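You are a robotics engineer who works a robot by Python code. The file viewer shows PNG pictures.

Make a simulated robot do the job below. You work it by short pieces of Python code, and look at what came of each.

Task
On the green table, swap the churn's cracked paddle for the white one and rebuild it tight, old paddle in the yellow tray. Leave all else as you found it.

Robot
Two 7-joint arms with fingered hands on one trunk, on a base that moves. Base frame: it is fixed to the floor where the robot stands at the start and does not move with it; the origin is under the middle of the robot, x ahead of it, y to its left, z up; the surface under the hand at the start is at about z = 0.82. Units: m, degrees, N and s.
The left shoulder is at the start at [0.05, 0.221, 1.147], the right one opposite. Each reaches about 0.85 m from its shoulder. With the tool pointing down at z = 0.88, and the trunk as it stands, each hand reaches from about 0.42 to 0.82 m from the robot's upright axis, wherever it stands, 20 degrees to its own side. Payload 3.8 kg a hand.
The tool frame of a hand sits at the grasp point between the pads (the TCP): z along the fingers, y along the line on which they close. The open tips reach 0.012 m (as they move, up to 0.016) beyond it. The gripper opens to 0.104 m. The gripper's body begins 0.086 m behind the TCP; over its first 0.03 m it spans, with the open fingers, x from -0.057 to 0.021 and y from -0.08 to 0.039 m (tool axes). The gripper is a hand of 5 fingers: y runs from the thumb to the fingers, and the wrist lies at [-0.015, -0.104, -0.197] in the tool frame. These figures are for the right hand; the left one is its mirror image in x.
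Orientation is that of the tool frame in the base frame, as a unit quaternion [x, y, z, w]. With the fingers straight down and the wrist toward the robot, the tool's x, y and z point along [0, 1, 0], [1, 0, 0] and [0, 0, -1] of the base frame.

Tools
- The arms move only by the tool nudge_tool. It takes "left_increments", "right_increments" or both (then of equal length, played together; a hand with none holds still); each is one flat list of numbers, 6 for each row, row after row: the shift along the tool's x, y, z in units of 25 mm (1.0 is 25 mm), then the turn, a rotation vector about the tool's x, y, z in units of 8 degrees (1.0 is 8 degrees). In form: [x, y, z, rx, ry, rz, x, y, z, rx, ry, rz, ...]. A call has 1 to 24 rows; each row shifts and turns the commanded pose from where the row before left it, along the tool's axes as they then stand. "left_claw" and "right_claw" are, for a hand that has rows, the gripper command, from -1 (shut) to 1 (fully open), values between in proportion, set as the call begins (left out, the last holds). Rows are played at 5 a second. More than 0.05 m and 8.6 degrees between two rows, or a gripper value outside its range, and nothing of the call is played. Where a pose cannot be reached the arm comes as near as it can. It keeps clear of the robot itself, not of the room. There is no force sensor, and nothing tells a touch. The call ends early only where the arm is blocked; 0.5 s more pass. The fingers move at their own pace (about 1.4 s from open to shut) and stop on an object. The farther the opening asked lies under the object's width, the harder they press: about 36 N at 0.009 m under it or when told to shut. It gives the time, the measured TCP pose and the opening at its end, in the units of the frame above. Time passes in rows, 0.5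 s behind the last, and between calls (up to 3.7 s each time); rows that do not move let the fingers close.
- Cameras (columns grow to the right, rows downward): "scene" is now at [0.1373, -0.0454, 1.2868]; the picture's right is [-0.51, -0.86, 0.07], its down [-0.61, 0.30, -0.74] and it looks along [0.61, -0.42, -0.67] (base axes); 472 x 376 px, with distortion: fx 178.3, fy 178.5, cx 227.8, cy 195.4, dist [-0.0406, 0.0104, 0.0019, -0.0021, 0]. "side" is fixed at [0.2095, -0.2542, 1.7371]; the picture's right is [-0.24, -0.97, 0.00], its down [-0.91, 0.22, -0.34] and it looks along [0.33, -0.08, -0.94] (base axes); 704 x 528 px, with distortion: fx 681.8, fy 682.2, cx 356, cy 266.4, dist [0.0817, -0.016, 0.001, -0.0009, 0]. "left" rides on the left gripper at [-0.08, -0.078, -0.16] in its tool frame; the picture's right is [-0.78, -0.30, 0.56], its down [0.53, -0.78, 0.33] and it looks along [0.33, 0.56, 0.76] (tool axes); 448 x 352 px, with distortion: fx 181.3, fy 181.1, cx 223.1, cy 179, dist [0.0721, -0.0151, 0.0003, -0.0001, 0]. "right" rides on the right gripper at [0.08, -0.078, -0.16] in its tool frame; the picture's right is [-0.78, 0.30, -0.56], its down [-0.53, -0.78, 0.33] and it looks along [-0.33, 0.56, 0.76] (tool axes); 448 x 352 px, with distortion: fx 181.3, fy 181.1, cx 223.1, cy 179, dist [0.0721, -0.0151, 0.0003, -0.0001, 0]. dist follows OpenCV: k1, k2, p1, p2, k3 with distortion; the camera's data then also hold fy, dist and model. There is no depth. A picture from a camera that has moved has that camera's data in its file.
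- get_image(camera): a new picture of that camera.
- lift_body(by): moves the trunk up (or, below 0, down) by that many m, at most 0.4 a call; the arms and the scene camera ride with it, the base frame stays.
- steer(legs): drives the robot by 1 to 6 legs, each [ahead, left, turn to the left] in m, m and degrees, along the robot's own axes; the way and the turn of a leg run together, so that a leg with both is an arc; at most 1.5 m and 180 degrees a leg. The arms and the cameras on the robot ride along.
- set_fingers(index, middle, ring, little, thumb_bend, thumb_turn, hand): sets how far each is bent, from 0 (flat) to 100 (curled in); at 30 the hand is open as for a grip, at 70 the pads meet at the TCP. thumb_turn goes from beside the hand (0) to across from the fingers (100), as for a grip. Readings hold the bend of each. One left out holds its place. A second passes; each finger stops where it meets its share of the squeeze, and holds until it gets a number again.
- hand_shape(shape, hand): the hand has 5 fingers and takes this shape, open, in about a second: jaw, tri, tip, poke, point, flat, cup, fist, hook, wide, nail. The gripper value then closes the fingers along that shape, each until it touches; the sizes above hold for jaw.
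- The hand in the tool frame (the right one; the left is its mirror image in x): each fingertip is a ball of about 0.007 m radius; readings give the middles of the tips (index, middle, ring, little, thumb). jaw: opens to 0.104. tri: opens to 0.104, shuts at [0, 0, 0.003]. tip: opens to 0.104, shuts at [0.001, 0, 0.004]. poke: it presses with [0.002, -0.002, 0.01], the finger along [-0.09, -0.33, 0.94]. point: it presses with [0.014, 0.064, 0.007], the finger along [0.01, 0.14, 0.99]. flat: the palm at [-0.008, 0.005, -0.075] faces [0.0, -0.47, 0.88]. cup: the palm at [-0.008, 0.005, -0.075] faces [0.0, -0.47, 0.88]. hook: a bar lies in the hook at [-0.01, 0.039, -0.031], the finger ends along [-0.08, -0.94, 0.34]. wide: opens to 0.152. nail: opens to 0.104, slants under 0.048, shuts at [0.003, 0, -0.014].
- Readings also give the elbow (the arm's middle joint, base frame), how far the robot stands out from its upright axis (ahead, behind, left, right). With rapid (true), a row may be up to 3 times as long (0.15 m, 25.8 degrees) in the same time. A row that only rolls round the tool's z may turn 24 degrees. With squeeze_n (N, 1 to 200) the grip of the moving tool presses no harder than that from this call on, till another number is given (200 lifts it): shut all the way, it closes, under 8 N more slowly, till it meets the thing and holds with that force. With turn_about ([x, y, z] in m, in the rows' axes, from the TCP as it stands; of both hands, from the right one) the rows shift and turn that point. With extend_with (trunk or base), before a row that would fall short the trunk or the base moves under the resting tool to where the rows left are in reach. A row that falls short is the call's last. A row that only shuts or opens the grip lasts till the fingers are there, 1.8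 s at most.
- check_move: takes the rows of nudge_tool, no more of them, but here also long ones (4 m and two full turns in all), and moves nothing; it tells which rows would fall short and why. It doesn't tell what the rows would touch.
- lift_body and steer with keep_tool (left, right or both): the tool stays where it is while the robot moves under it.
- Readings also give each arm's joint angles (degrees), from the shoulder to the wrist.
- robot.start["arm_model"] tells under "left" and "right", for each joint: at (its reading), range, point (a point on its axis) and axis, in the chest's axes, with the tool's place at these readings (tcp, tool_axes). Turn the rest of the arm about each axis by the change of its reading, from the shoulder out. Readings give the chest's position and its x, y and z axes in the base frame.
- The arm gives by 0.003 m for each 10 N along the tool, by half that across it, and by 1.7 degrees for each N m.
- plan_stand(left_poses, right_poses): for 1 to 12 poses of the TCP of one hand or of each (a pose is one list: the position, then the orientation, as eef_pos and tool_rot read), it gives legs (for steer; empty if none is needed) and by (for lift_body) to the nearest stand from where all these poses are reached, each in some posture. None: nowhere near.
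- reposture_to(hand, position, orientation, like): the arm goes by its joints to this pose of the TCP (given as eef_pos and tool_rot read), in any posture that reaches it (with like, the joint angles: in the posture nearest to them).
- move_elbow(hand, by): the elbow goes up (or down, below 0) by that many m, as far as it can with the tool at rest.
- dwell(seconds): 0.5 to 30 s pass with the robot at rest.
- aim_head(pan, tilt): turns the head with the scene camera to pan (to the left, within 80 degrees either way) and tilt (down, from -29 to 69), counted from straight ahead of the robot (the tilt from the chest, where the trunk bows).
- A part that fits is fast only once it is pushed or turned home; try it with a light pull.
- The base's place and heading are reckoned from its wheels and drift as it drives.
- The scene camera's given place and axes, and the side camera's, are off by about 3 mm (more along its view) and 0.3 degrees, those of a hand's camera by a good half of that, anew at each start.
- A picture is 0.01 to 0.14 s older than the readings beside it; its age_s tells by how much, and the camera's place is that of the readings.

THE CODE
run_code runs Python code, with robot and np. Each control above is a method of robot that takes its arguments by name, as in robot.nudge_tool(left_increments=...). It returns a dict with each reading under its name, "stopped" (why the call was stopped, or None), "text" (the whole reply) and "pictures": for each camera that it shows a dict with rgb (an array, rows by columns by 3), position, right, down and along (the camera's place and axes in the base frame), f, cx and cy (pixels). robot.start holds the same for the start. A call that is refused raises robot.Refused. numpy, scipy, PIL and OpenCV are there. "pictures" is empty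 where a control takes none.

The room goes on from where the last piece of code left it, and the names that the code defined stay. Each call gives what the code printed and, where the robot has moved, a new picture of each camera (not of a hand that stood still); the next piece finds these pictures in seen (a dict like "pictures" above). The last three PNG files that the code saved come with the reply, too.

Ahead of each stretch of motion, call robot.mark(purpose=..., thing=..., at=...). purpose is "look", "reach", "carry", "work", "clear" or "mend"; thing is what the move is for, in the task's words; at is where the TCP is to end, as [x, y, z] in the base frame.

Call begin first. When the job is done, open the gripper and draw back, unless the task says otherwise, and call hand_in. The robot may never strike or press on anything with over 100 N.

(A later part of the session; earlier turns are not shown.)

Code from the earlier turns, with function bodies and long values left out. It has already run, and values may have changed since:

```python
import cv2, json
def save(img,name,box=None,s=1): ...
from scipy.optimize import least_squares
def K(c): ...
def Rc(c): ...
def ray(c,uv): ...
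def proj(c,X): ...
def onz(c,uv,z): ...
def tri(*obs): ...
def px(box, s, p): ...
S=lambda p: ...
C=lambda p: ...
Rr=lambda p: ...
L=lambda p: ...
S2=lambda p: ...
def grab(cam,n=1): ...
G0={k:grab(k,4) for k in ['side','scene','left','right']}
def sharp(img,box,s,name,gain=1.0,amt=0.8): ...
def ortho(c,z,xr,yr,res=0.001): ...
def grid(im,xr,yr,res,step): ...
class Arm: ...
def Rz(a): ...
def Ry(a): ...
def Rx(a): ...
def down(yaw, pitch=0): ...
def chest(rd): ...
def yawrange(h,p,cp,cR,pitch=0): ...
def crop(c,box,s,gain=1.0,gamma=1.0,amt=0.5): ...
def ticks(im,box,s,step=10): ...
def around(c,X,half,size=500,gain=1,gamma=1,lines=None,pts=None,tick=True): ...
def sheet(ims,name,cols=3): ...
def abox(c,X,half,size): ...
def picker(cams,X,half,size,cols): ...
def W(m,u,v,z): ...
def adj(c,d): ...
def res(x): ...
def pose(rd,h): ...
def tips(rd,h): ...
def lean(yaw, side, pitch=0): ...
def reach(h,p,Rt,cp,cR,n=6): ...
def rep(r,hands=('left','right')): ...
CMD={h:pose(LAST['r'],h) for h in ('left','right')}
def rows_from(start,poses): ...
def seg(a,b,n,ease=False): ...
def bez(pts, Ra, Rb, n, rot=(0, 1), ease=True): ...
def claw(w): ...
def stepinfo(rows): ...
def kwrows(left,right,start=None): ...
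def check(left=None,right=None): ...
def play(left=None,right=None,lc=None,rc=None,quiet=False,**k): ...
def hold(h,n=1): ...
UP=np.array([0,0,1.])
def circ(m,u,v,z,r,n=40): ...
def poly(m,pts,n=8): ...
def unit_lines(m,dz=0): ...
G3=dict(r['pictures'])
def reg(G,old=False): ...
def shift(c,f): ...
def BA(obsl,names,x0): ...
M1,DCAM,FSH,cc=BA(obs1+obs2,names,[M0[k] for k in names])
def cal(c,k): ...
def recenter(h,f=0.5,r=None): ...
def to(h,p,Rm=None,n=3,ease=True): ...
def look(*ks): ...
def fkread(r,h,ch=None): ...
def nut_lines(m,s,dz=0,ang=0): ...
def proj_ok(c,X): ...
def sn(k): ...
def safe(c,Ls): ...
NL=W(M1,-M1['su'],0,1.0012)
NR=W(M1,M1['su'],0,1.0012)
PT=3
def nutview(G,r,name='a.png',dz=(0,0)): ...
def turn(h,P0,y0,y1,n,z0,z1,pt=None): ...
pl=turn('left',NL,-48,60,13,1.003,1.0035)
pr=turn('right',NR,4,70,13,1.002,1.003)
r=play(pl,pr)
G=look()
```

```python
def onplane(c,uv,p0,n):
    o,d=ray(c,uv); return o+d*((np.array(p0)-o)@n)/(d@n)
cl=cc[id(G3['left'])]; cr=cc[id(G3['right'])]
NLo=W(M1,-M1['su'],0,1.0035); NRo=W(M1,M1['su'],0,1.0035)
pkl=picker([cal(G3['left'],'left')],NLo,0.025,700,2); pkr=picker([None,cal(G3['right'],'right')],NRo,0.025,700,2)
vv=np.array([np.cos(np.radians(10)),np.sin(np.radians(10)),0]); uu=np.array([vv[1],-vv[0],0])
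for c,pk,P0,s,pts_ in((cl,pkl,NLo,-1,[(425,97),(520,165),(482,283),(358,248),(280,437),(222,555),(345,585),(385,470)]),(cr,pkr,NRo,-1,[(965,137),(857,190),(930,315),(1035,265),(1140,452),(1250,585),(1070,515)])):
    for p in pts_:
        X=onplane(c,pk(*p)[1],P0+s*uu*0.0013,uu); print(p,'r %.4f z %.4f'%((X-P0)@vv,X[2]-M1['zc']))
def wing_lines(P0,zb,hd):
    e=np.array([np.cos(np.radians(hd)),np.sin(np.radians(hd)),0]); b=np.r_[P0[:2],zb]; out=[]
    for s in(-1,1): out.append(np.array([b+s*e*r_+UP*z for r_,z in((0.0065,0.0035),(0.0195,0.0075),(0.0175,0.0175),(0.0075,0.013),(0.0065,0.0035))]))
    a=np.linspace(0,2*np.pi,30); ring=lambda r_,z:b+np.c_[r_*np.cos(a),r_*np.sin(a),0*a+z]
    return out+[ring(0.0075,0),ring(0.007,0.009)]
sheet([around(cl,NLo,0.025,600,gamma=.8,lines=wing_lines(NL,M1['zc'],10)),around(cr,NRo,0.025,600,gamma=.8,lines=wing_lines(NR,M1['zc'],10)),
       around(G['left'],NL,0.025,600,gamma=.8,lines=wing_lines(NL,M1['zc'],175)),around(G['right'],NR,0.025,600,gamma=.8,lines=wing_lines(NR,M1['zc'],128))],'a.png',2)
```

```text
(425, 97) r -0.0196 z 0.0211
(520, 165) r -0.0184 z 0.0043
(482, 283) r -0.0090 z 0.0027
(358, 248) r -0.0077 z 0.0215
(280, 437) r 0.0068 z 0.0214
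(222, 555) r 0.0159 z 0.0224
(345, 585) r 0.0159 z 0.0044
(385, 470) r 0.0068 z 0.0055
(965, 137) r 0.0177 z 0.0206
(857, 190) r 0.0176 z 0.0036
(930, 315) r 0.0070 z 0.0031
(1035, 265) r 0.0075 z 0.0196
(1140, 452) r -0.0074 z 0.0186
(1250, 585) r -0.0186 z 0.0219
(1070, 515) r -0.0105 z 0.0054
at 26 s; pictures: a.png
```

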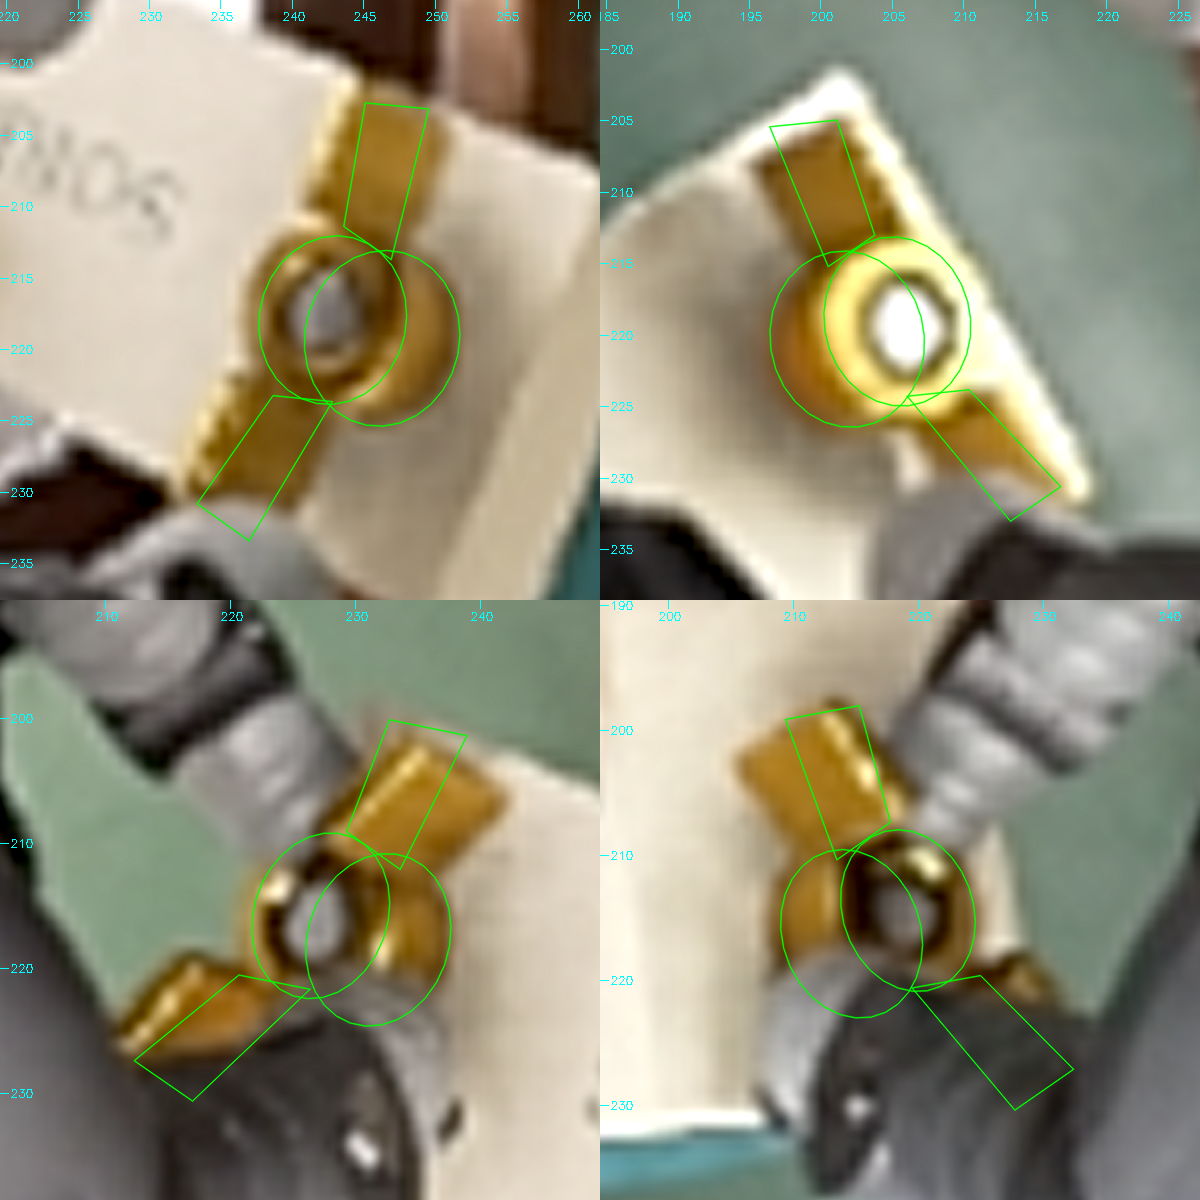

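```python
TIP=np.array([0,0.0325,0.0045])
def dirv(a): return np.array([np.cos(np.radians(a)),np.sin(np.radians(a)),0])
def fing(P0,phi,rho,z,yaw):
    Rm=down(yaw,0); return (np.r_[P0[:2],z]+rho*dirv(phi)-Rm@TIP,Rm)
def spin(P0,phi0,dphi,n,z0,z1,yaw,rho=0.0168):
    return [fing(P0,phi0+dphi*i/n,rho,z0+(z1-z0)*i/n,yaw) for i in range(1,n+1)]
zb=M1['zc']+0.0145
YL,YR=0,50
def blend(h,P0,y0,y1,phi0,phi1,n):
    out=[]
    for i in range(1,n+1):
        t=i/n; rho=0.0325+(0.0168-0.0325)*min(1,max(0,(i-1)/4)); pt=PT*(1-t)
        Rm=down(y0+(y1-y0)*t,pt); z=(1.0005)+(zb-1.0005)*min(1,i/3)
        out.append((np.r_[P0[:2],z]+rho*dirv(phi0+(phi1-phi0)*t*t)-Rm@TIP,Rm))
    return out
pl=blend('left',NL,60,YL,60,120,8)+spin(NL,120,360,16,zb,zb+0.001,YL)
pr=blend('right',NR,70,YR,70,90,8)+spin(NR,90,390,16,zb,zb+0.001,YR)
print({k:stepinfo(v) for k,v in kwrows(pl,pr).items()})
robot.mark(purpose='work',thing="the churn's two wing nuts (spin them up the studs)",at=pl[-1][0].round(4).tolist())
r=play(pl,pr,lc=claw(0.05),rc=claw(0.05))
PHI={'left':480,'right':480}
def wing_lines(P0,zb,hd):
    e=dirv(hd); b=np.r_[P0[:2],zb]; out=[]
    for s in(-1,1): out.append(np.array([b+s*e*r_+UP*z for r_,z in((0.007,0.004),(0.018,0.004),(0.018,0.0205),(0.007,0.0205),(0.007,0.004))]))
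    a=np.linspace(0,2*np.pi,30); ring=lambda r_,z:b+np.c_[r_*np.cos(a),r_*np.sin(a),0*a+z]
    return out+[ring(0.0075,0),ring(0.007,0.0095)]
def nutview(G,r,hd=(None,None),dz=(0,0),name='a.png'):
    l=[wing_lines(P0,M1['zc']+d,a) if a is not None else None for P0,d,a in zip((NL,NR),dz,hd)]
    sheet([around(G['left'],NL,0.03,600,gamma=.7,lines=l[0]),around(G['right'],NR,0.03,600,gamma=.7,lines=l[1]),around(G['side'],(NL+NR)/2,0.15,600,gamma=.8,lines=unit_lines(M1)),
           around(G['right'],NL,0.03,600,gamma=.7,lines=l[0]),around(G['left'],NR,0.03,600,gamma=.7,lines=l[1]),around(G['scene'],(NL+NR)/2,0.15,600,gamma=.7)],name,3)
G=look(); nutview(G,r,(152,152))
```

```text
{'left_increments': (24, np.float64(6.7), np.float64(7.5)), 'right_increments': (24, np.float64(7.1), np.float64(2.5))}
t 31.9 stopped None
  left cmd [ 0.4411 -0.1446  1.0113] err mm [0.9 0.6 1.3] deg [ 0.1 -0.2  0. ] open 0.05 q [96, 20, -96, 111, 53, -86, 94] tips [0.0001, 0.0321, 0.0032] [-0.0005, -0.0331, 0.0029]
  right cmd [ 0.4907 -0.382   1.0113] err mm [-1.7 -0.8  0.1] deg [-0.1  0.1  0.3] open 0.0496 q [39, 64, -27, 102, 88, -72, -27] tips [-0.0005, 0.031, 0.0042] [0.0003, -0.033, 0.0032]
at 32 s; pictures: scene, right, left, side, a.png
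```

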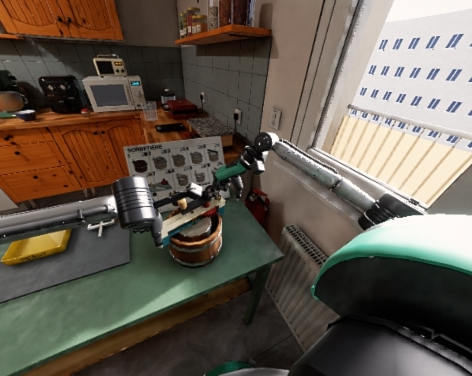

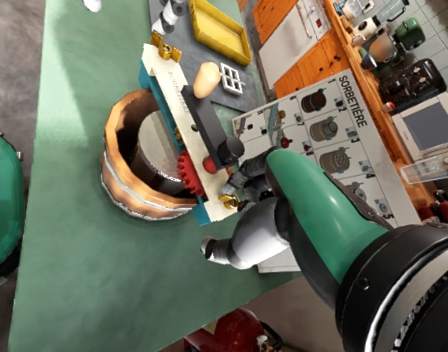

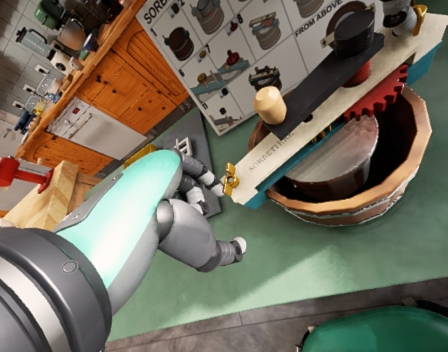

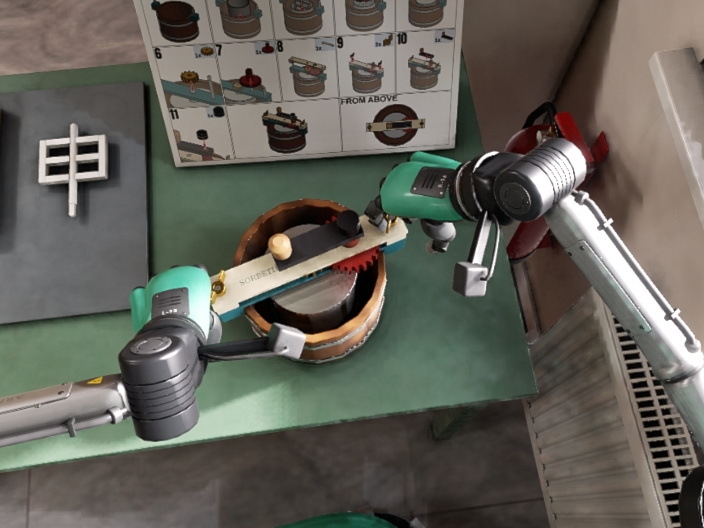

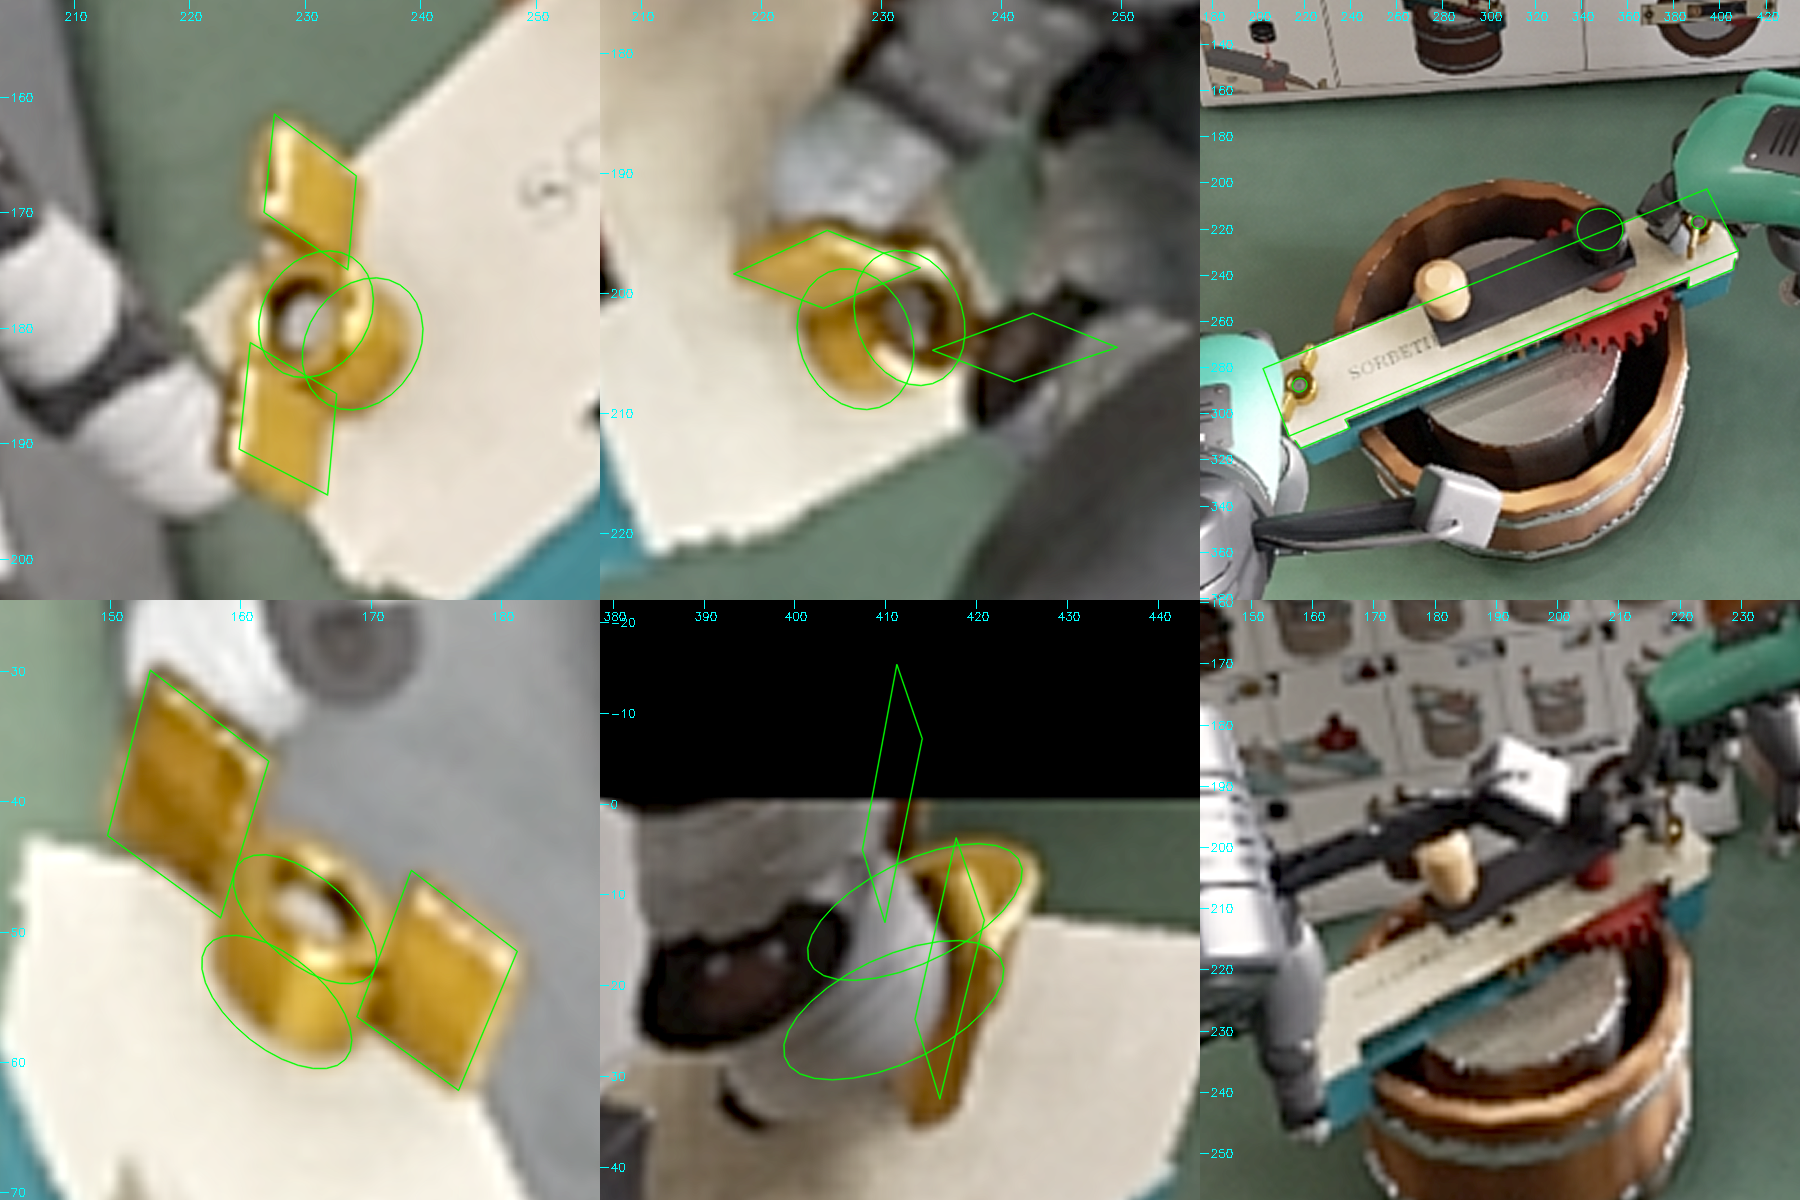

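```python
G5=G
pl=spin(NL,PHI['left'],540,24,zb+0.001,zb+0.003,YL); pr=spin(NR,PHI['right'],540,24,zb+0.001,zb+0.003,YR)
r=play(pl,pr); PHI={h:v+540 for h,v in PHI.items()}
G=look(); G6=G; nutview(G,r,(152,152),(0.0035,0.0035))
```

```text
t 38.1 stopped None
  left cmd [ 0.4579 -0.1737  1.0133] err mm [ 1.1 -1.   0.8] deg [ 0.1 -0.2 -0.2] open 0.0514 q [97, 14, -96, 103, 55, -84, 92] tips [0.0002, 0.0331, 0.0043] [-0.001, -0.0328, 0.0027]
  right cmd [ 0.5075 -0.4111  1.0133] err mm [ 0.9 -0.5  0.7] deg [0.  0.1 0.3] open 0.0509 q [43, 63, -28, 95, 89, -74, -33] tips [-0.001, 0.0328, 0.0031] [0.0003, -0.033, 0.0032]
at 38 s; pictures: scene, right, left, side, a.png
```

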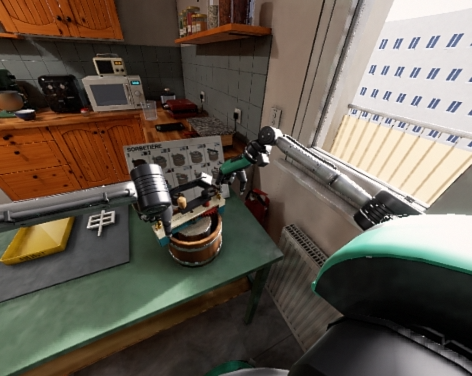

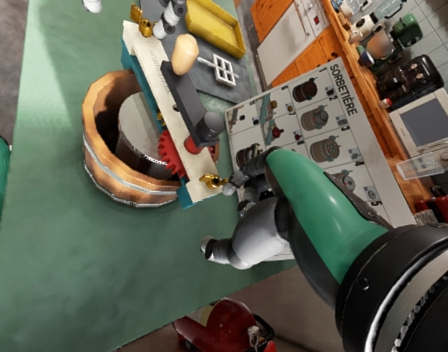

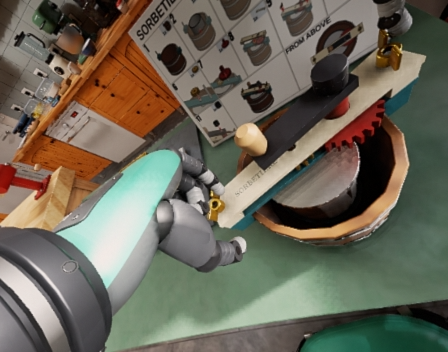

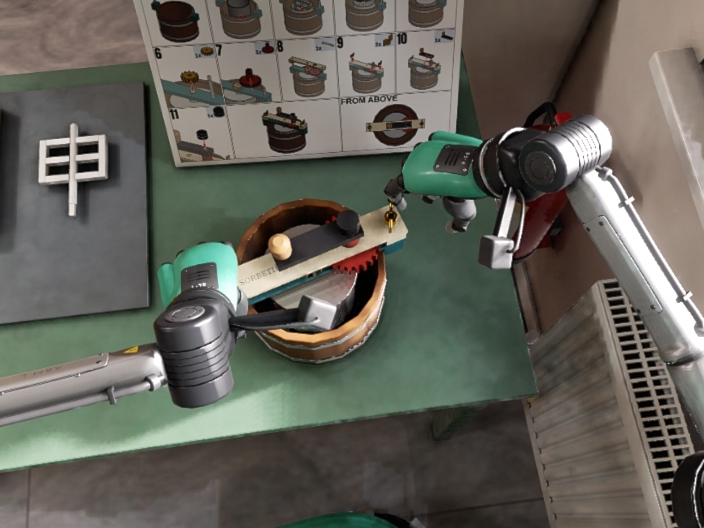

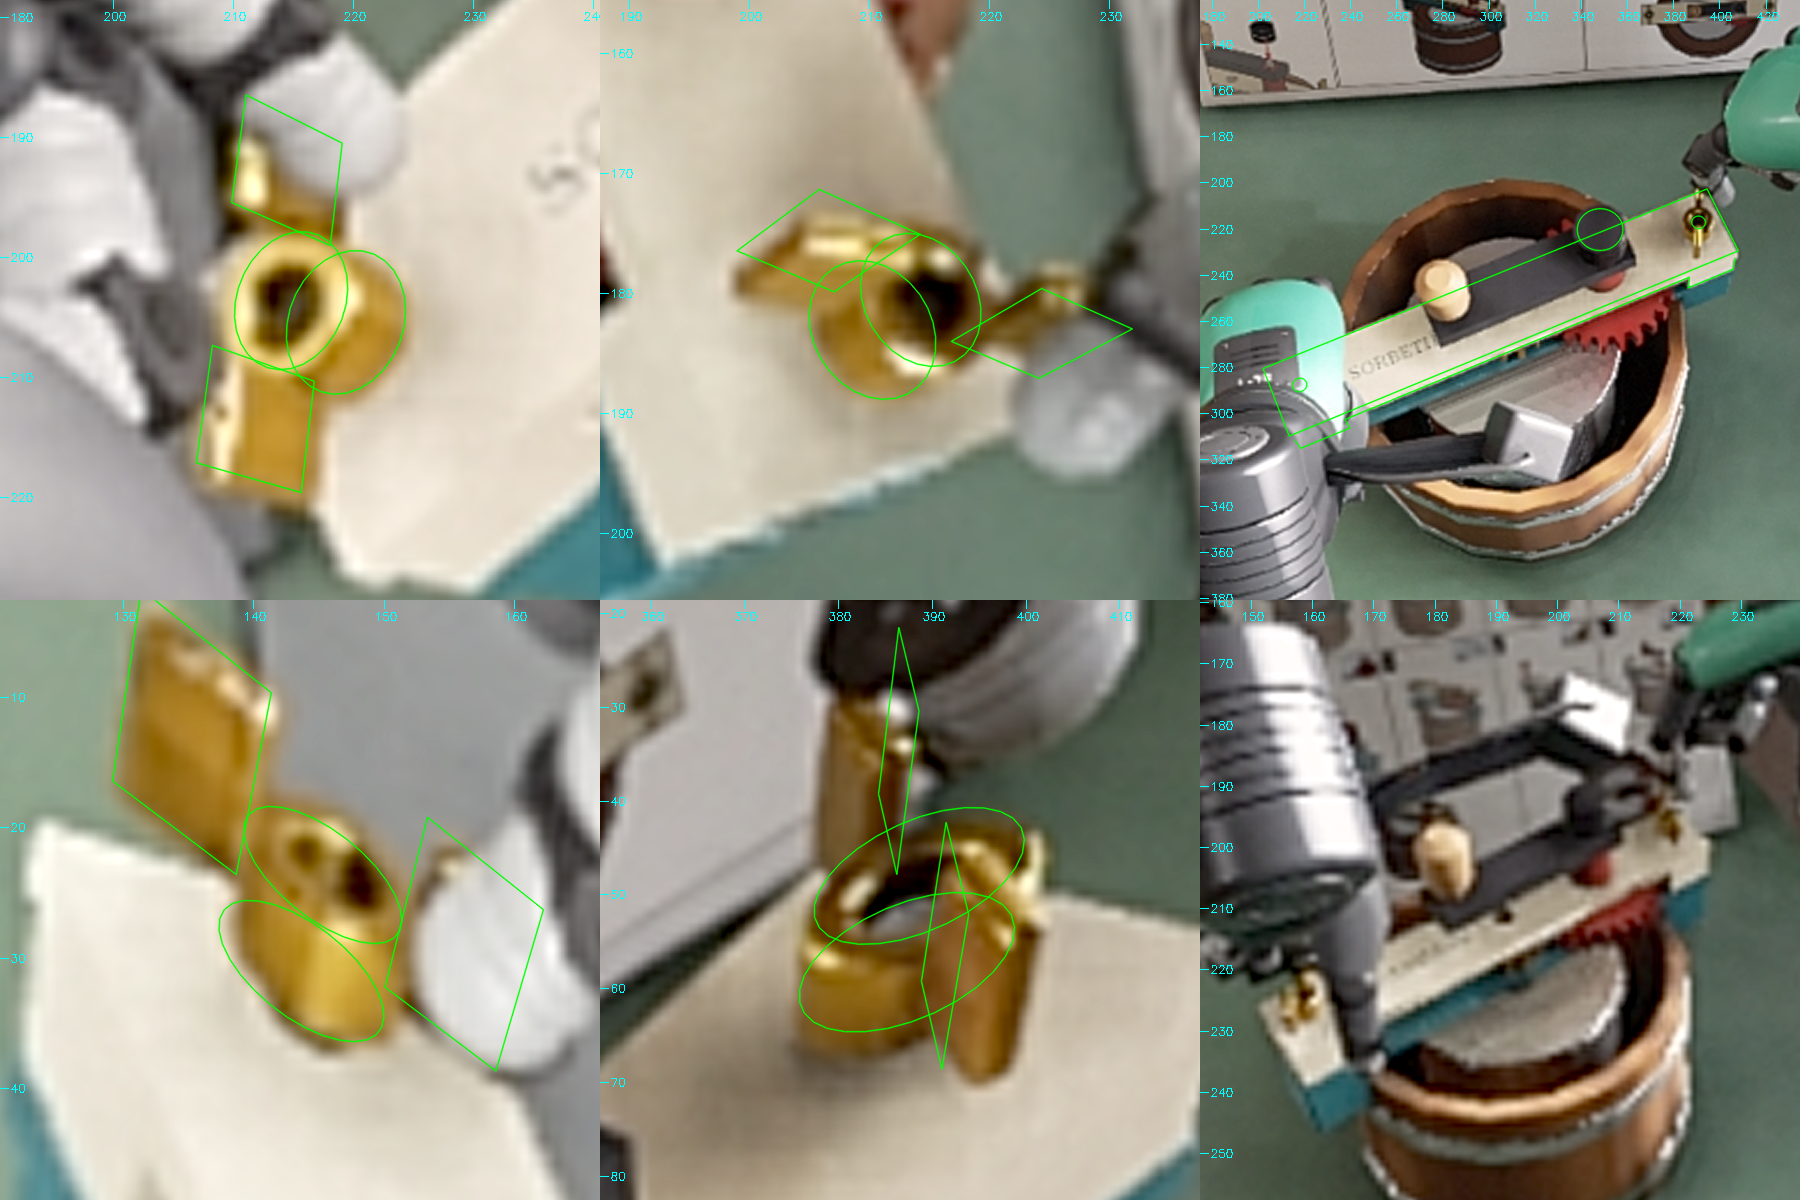

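```python
from scipy.ndimage import map_coordinates
def edge_pts(c,curves,rng_px=2.5,minmag=12):
    # for sample points on 3D curves: the strongest colour edge along the normal
    im=cv2.GaussianBlur(c['rgb'].astype(np.float32),(0,0),0.6); out=[]; ts=np.arange(-rng_px,rng_px+.01,0.1)
    for ci,Q in enumerate(curves):
        uv=proj(c,Q); tg=np.gradient(uv,axis=0); tg/=np.linalg.norm(tg,axis=1)[:,None]+1e-9; nm=np.c_[-tg[:,1],tg[:,0]]
        for j,(p,n_) in enumerate(zip(uv,nm)):
            if not(3<p[0]<im.shape[1]-4 and 3<p[1]<im.shape[0]-4): continue
            s=p+ts[:,None]*n_; f=lambda s:np.stack([map_coordinates(im[...,k],[s[:,1],s[:,0]],order=1) for k in range(3)],1)
            g=np.linalg.norm(f(s+.5*n_)-f(s-.5*n_),axis=1); k=g.argmax()
            if g[k]<minmag or k<2 or k>len(ts)-3: continue
            w=np.clip(g-0.7*g[k],0,None)*(np.abs(ts-ts[k])<1.2); t=(w*ts).sum()/w.sum()
            out.append((ci,j,p+t*n_,n_,g[k]))
    return out
def line(a,b,n=12): return np.linspace(np.array(a,float),np.array(b,float),n)
def fitcam(c,curves,it=2,rng_px=2.5,verbose=True):
    # shift a robot camera (prior 0.8 mm) so that known edges fall in place
    d=np.zeros(6)
    for _ in range(it):
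        E=edge_pts(adj(c,d),curves,rng_px); X=np.array([curves[e[0]][e[1]] for e in E]); U=np.array([e[2] for e in E]); N=np.array([e[3] for e in E])
        o=least_squares(lambda d:np.r_[((proj(adj(c,d),X)-U)*N).sum(1)/0.6,d/np.r_[[0.001]*3,[np.radians(.1)]*3]],d,loss='soft_l1',x_scale=1e-3); d=o.x
    c2=adj(c,d)
    if verbose: print('cam shift mm',((c2['position']-c['position'])*1000).round(1),'n',len(E),'rms',np.median(np.abs(o.fun[:-6]*.6)).round(2))
    return c2
m=M1
def Lw(a,b,n=12,m=None): m=m or M1; return line(W(m,*a),W(m,*b),n)
far_top=Lw((-0.12,m['hw'],m['zc']),(-0.05,m['hw'],m['zc']),14); endL=Lw((-m['hl'],-.017,m['zc']),(-m['hl'],-.008,m['zc']),5)
nearL=Lw((-0.119,-m['hw'],m['zf']),(-0.097,-m['hw'],m['zf']),8); nearM=Lw((-0.09,-m['hw'],m['zcu']),(0.08,-m['hw'],m['zcu']),20); nearR=Lw((0.097,-m['hw'],m['zf']),(0.119,-m['hw'],m['zf']),8)
ims=[]
for GG,dz in((G5,0.0015),(G6,0.0035)):
    c=fitcam(GG['right'],[far_top,endL,nearL,nearM,nearR])
    ims.append(around(c,NL,0.03,800,gamma=.7,lines=wing_lines(NL,m['zc']+dz,152)+safe(c,unit_lines(M1))))
sheet(ims,'a.png',2)
```

```text
cam shift mm [-0.6  0.2  0.2] n 51 rms 0.09
cam shift mm [-0.9  0.7 -0.4] n 51 rms 0.1
at 38 s; pictures: a.png
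```

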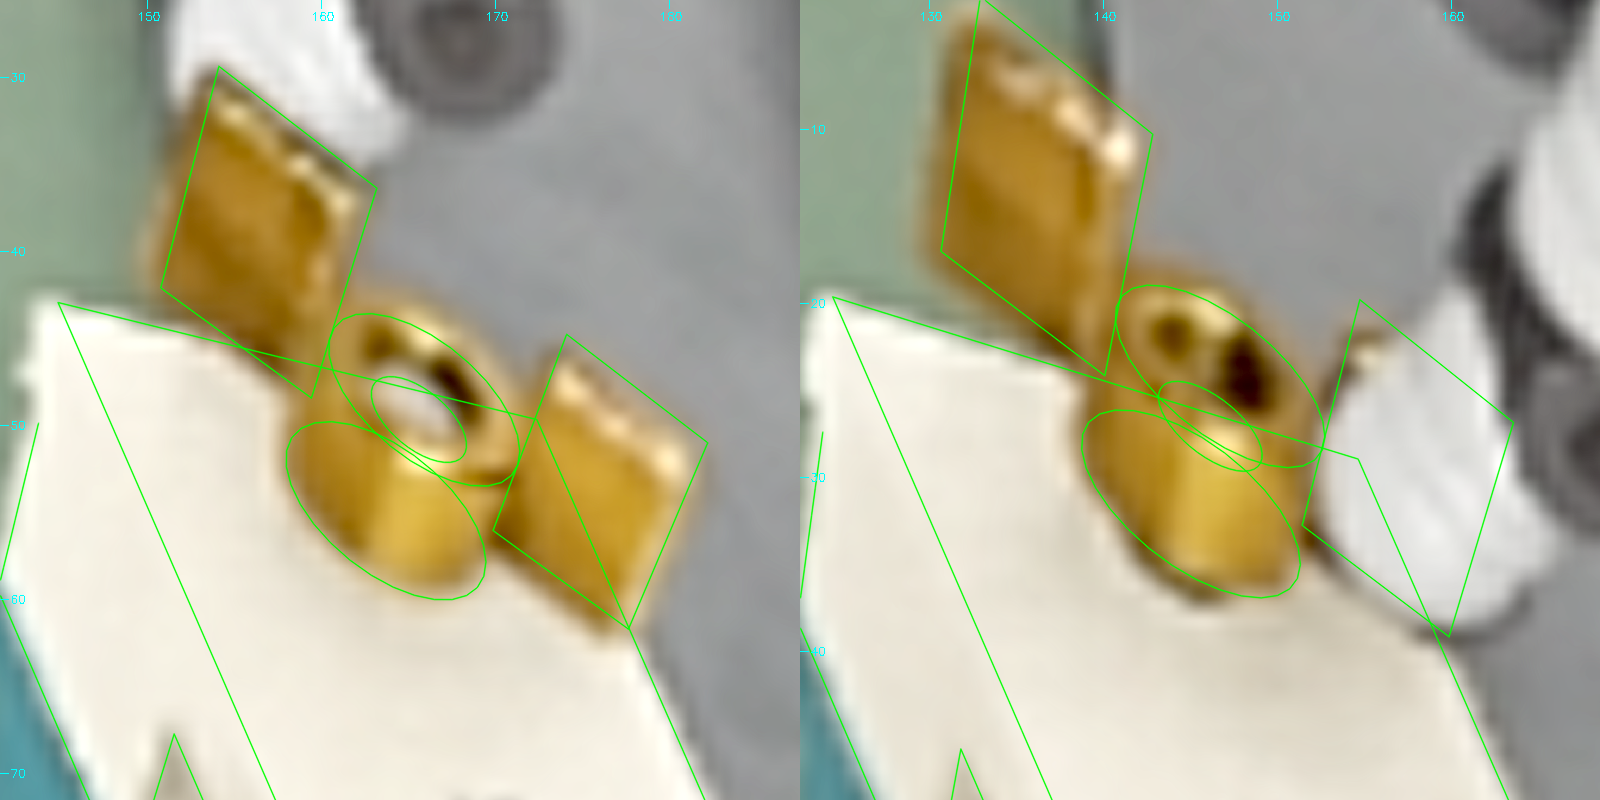

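```python
pl=spin(NL,PHI['left'],450,22,zb+0.003,zb+0.0045,YL); pr=spin(NR,PHI['right'],450,22,zb+0.003,zb+0.0045,YR)
r=play(pl,pr); PHI={h:v+450 for h,v in PHI.items()}
G=look(); G7=G; nutview(G,r,(62,66),(0.0052,0.0052))
```

```text
t 42.9 stopped None
  left cmd [ 0.464  -0.1507  1.0148] err mm [3.6 2.5 0.5] deg [ 0.1 -0.2  0. ] open 0.0508 q [97, 19, -97, 106, 54, -83, 91] tips [0.0003, 0.032, 0.0042] [-0.001, -0.0328, 0.0027]
  right cmd [ 0.5136 -0.3882  1.0148] err mm [-0.9 -0.2  1.4] deg [-0.1  0.   0.3] open 0.0509 q [44, 60, -29, 96, 86, -75, -30] tips [0.0009, 0.031, 0.0038] [0.0003, -0.033, 0.0032]
at 43 s; pictures: scene, right, left, side, a.png
```

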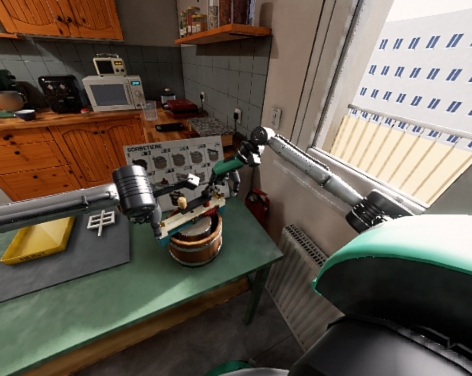

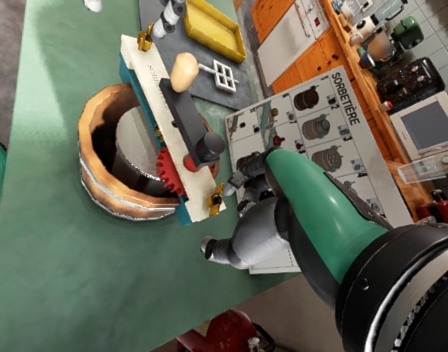

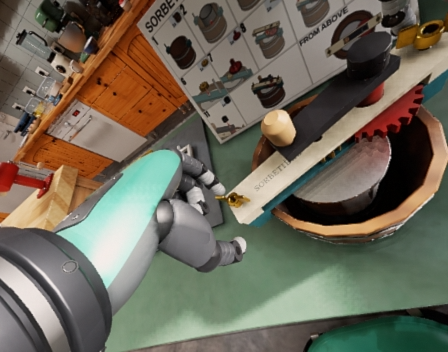

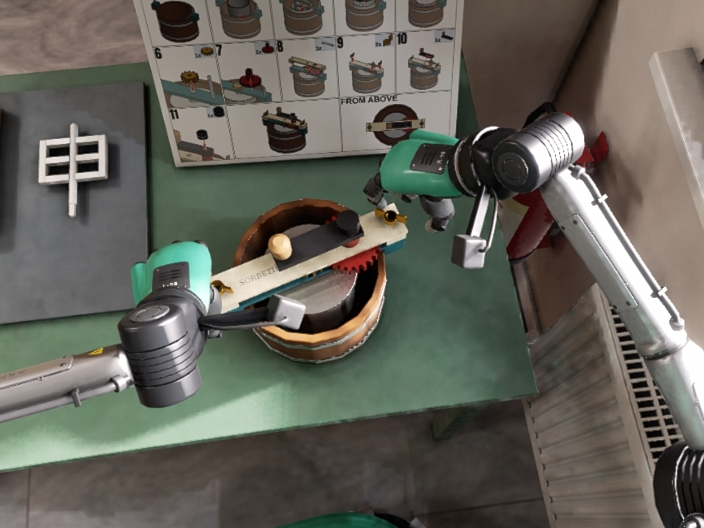

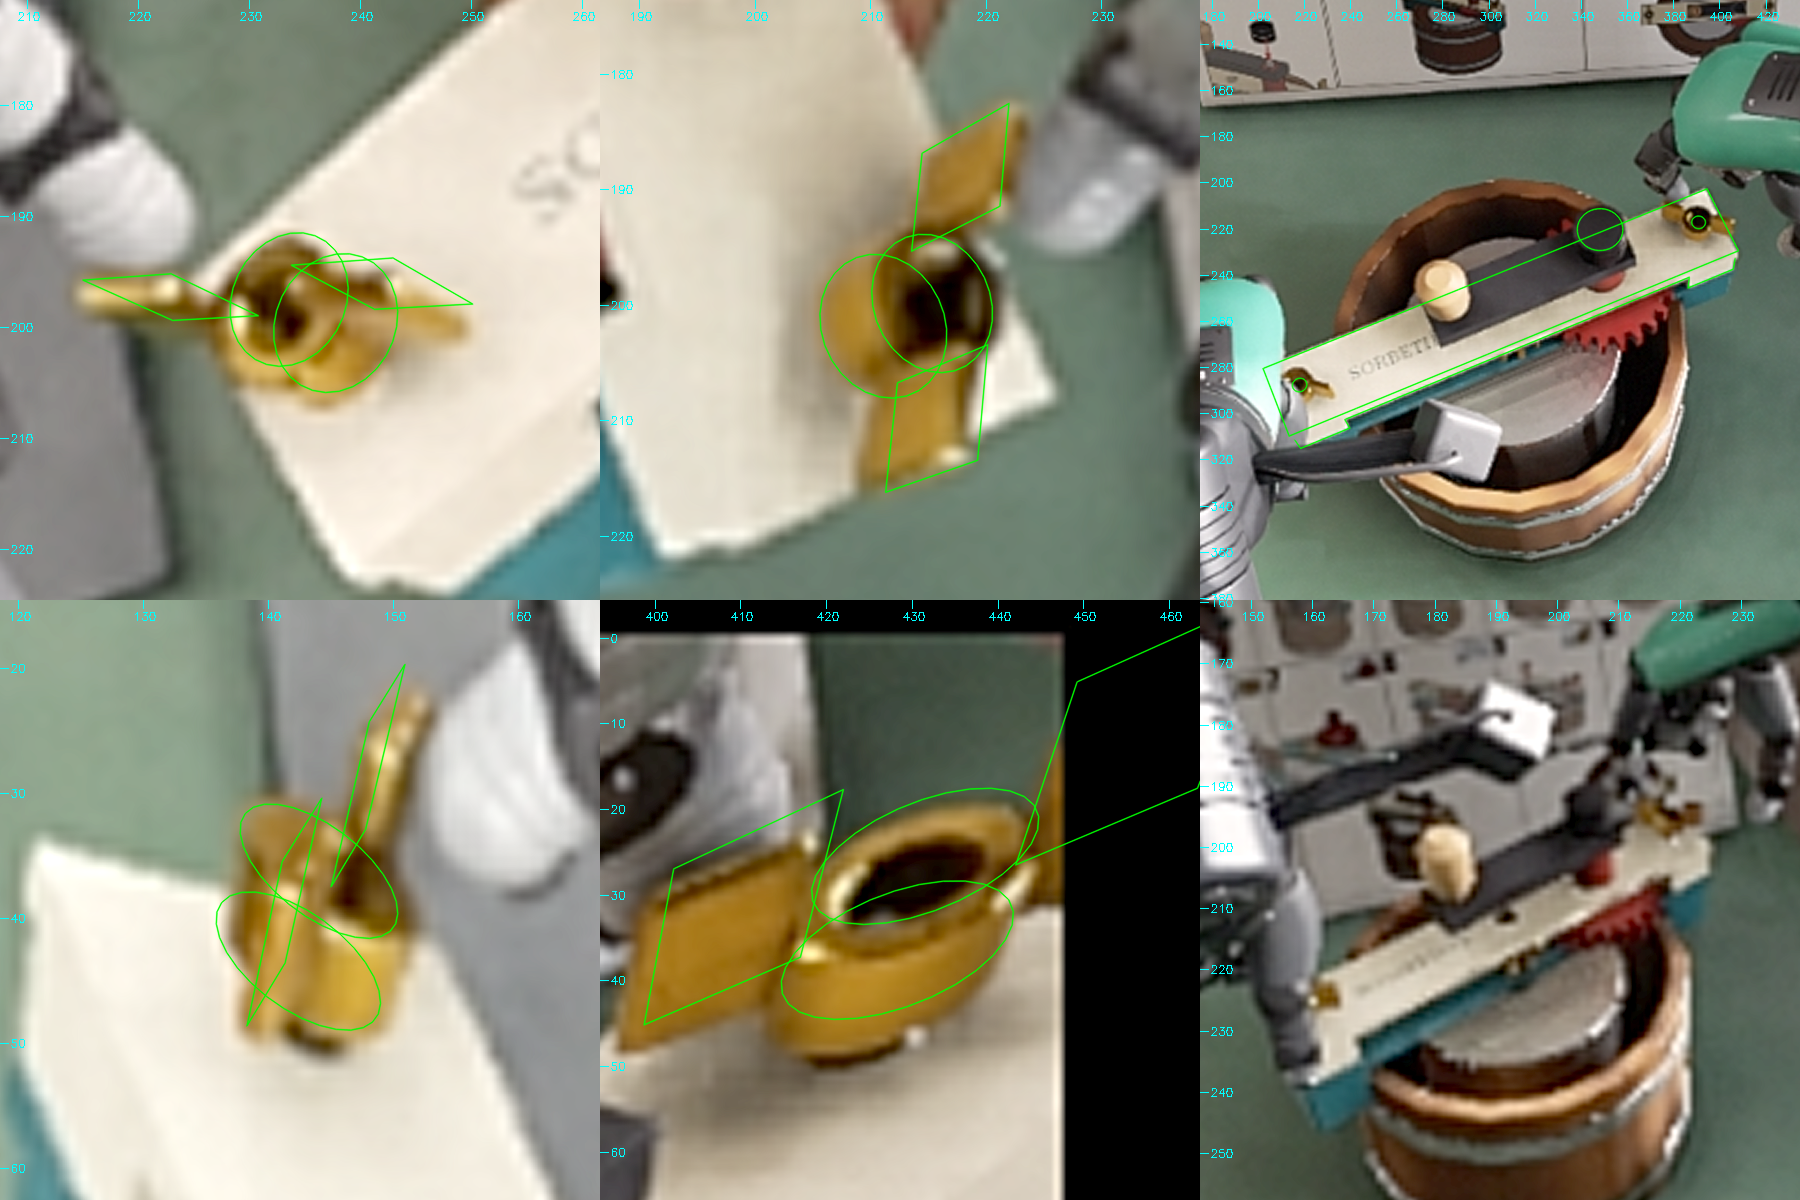

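```python
ims=[]
farR=Lw((0.075,m['hw'],m['zc']),(0.12,m['hw'],m['zc']),10); endR=Lw((m['hl'],-.017,m['zc']),(m['hl'],.017,m['zc']),8)
for GG,dz,hd in((G6,0.0035,152),(G7,0.0035,60)):
    c=fitcam(GG['right'],[far_top,endL,nearL,nearM,nearR],rng_px=3)
    ims.append(around(c,NL,0.025,600,gamma=.7,lines=wing_lines(NL,m['zc']+dz,hd)+safe(c,unit_lines(M1))))
for GG,dz,hd in((G5,0.0017,152),(G6,0.0035,166),(G7,0.0035,66)):
    c=fitcam(GG['left'],[far_top,endL,nearL,nearM,nearR,endR],rng_px=3)
    ims.append(around(c,NR,0.025,600,gamma=.7,lines=wing_lines(NR,m['zc']+dz,hd)+safe(c,unit_lines(M1))))
ims.insert(2,around(c,NL,0.025,600,gamma=.7,lines=wing_lines(NL,m['zc']+dz,60)+safe(c,unit_lines(M1))))
sheet(ims,'a.png',3)
sheet([around(GG['side'],NR,0.025,450,gamma=.7,lines=wing_lines(NR,m['zc']+dz,hd)) for GG,dz,hd in(({'side':cal(G0['side'],'side')},0,10),(G5,0.0017,152),(G6,0.0035,166),(G7,0.0035,66))],'b.png',4)
```

```text
cam shift mm [-0.9  0.6 -0.4] n 54 rms 0.11
cam shift mm [-0.9  0.8  0.1] n 55 rms 0.08
cam shift mm [ 0.8  0.4 -1.3] n 57 rms 0.16
cam shift mm [-0.1 -0.3  1.2] n 60 rms 0.16
cam shift mm [ 0.4 -0.7 -0. ] n 54 rms 0.2
at 43 s; pictures: a.png, b.png
```

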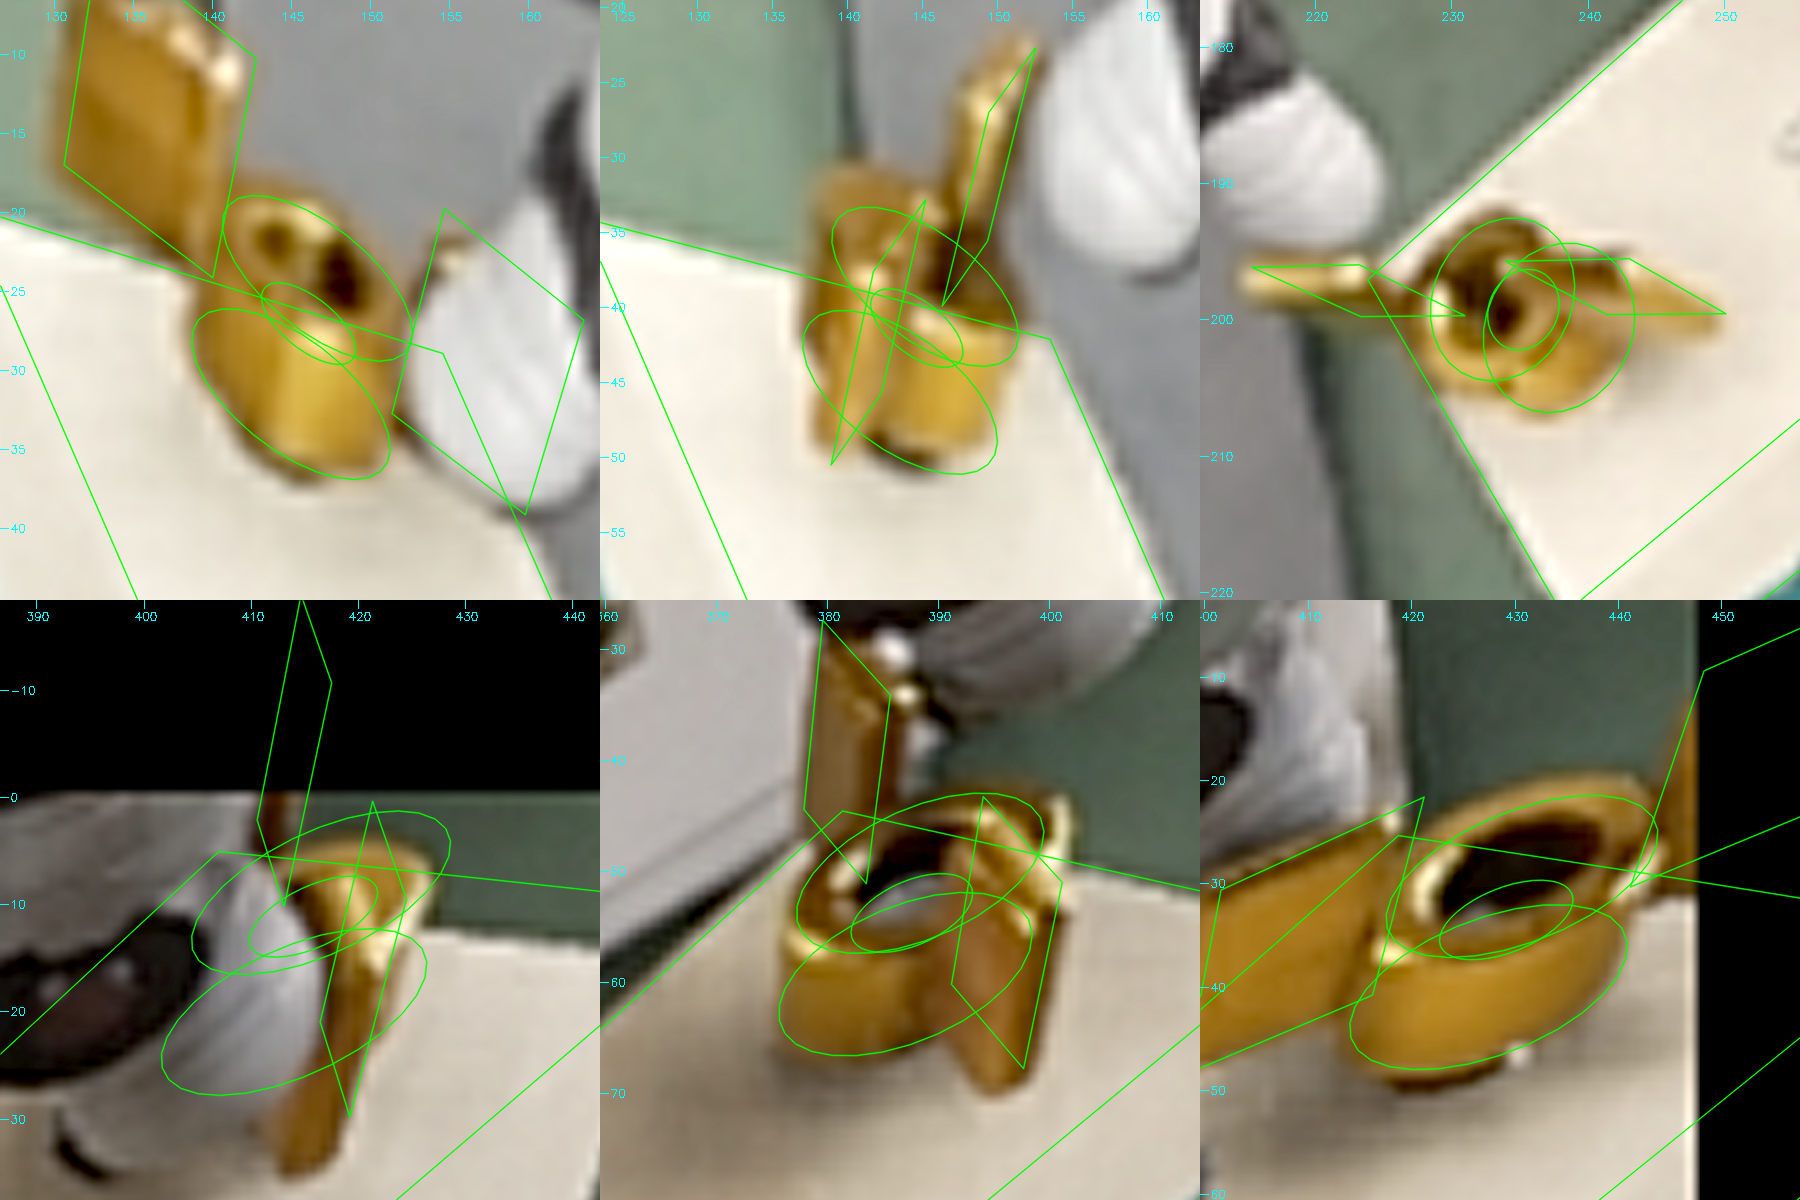

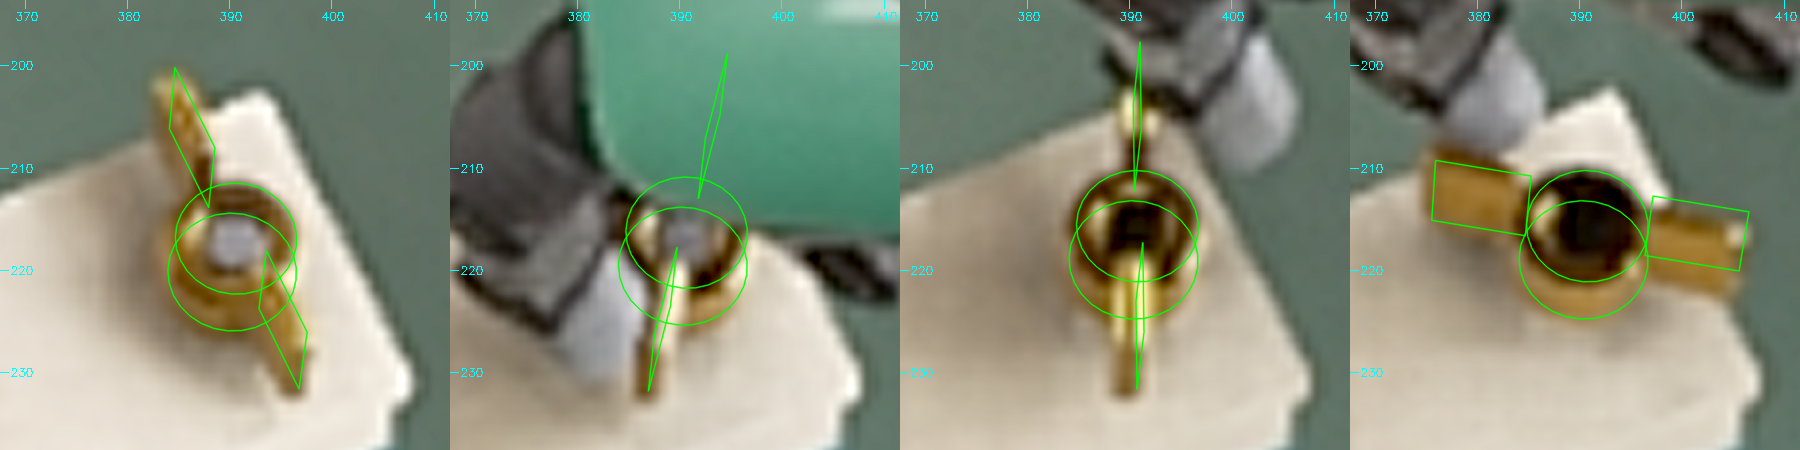

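```python
pl=spin(NL,PHI['left'],360,18,zb+0.0045,zb+0.0045,YL); pr=spin(NR,PHI['right'],360,18,zb+0.0045,zb+0.0045,YR)
r=play(pl,pr); PHI={h:v+360 for h,v in PHI.items()}
G=look(); G8=G
ims=[]
for GG in (G7,G8):
    c=fitcam(GG['right'],[far_top,endL,nearL,nearM,nearR],rng_px=3); c2=fitcam(GG['left'],[far_top,endL,nearL,nearM,nearR,endR],rng_px=3)
    ims+=[around(c,NL,0.025,600,gamma=.7,lines=wing_lines(NL,m['zc']+.0042,60)+safe(c,unit_lines(M1))),around(c2,NR,0.025,600,gamma=.7,lines=wing_lines(NR,m['zc']+.0042,66)+safe(c2,unit_lines(M1))),around(GG['side'],NR,0.025,600,gamma=.7,lines=wing_lines(NR,m['zc']+.0042,66))]
sheet(ims,'a.png',3)
```

```text
t 47.0 stopped None
  left cmd [ 0.464  -0.1507  1.0148] err mm [2.6 0.2 2.2] deg [ 0.1 -0.2  0. ] open 0.0503 q [96, 18, -96, 106, 54, -84, 91] tips [0.0003, 0.032, 0.0042] [-0.001, -0.0328, 0.0027]
  right cmd [ 0.5136 -0.3882  1.0148] err mm [0.3 1.5 1.3] deg [-0.1  0.   0.3] open 0.0505 q [44, 59, -29, 96, 86, -75, -30] tips [0.0009, 0.031, 0.0038] [0.0003, -0.033, 0.0032]
cam shift mm [-0.9  0.8  0.1] n 55 rms 0.08
cam shift mm [ 0.4 -0.7 -0. ] n 54 rms 0.2
cam shift mm [-0.3  0.2  0.1] n 55 rms 0.07
cam shift mm [ 1.4  0.3 -0.8] n 55 rms 0.14
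at 47 s; pictures: scene, side, a.png
```

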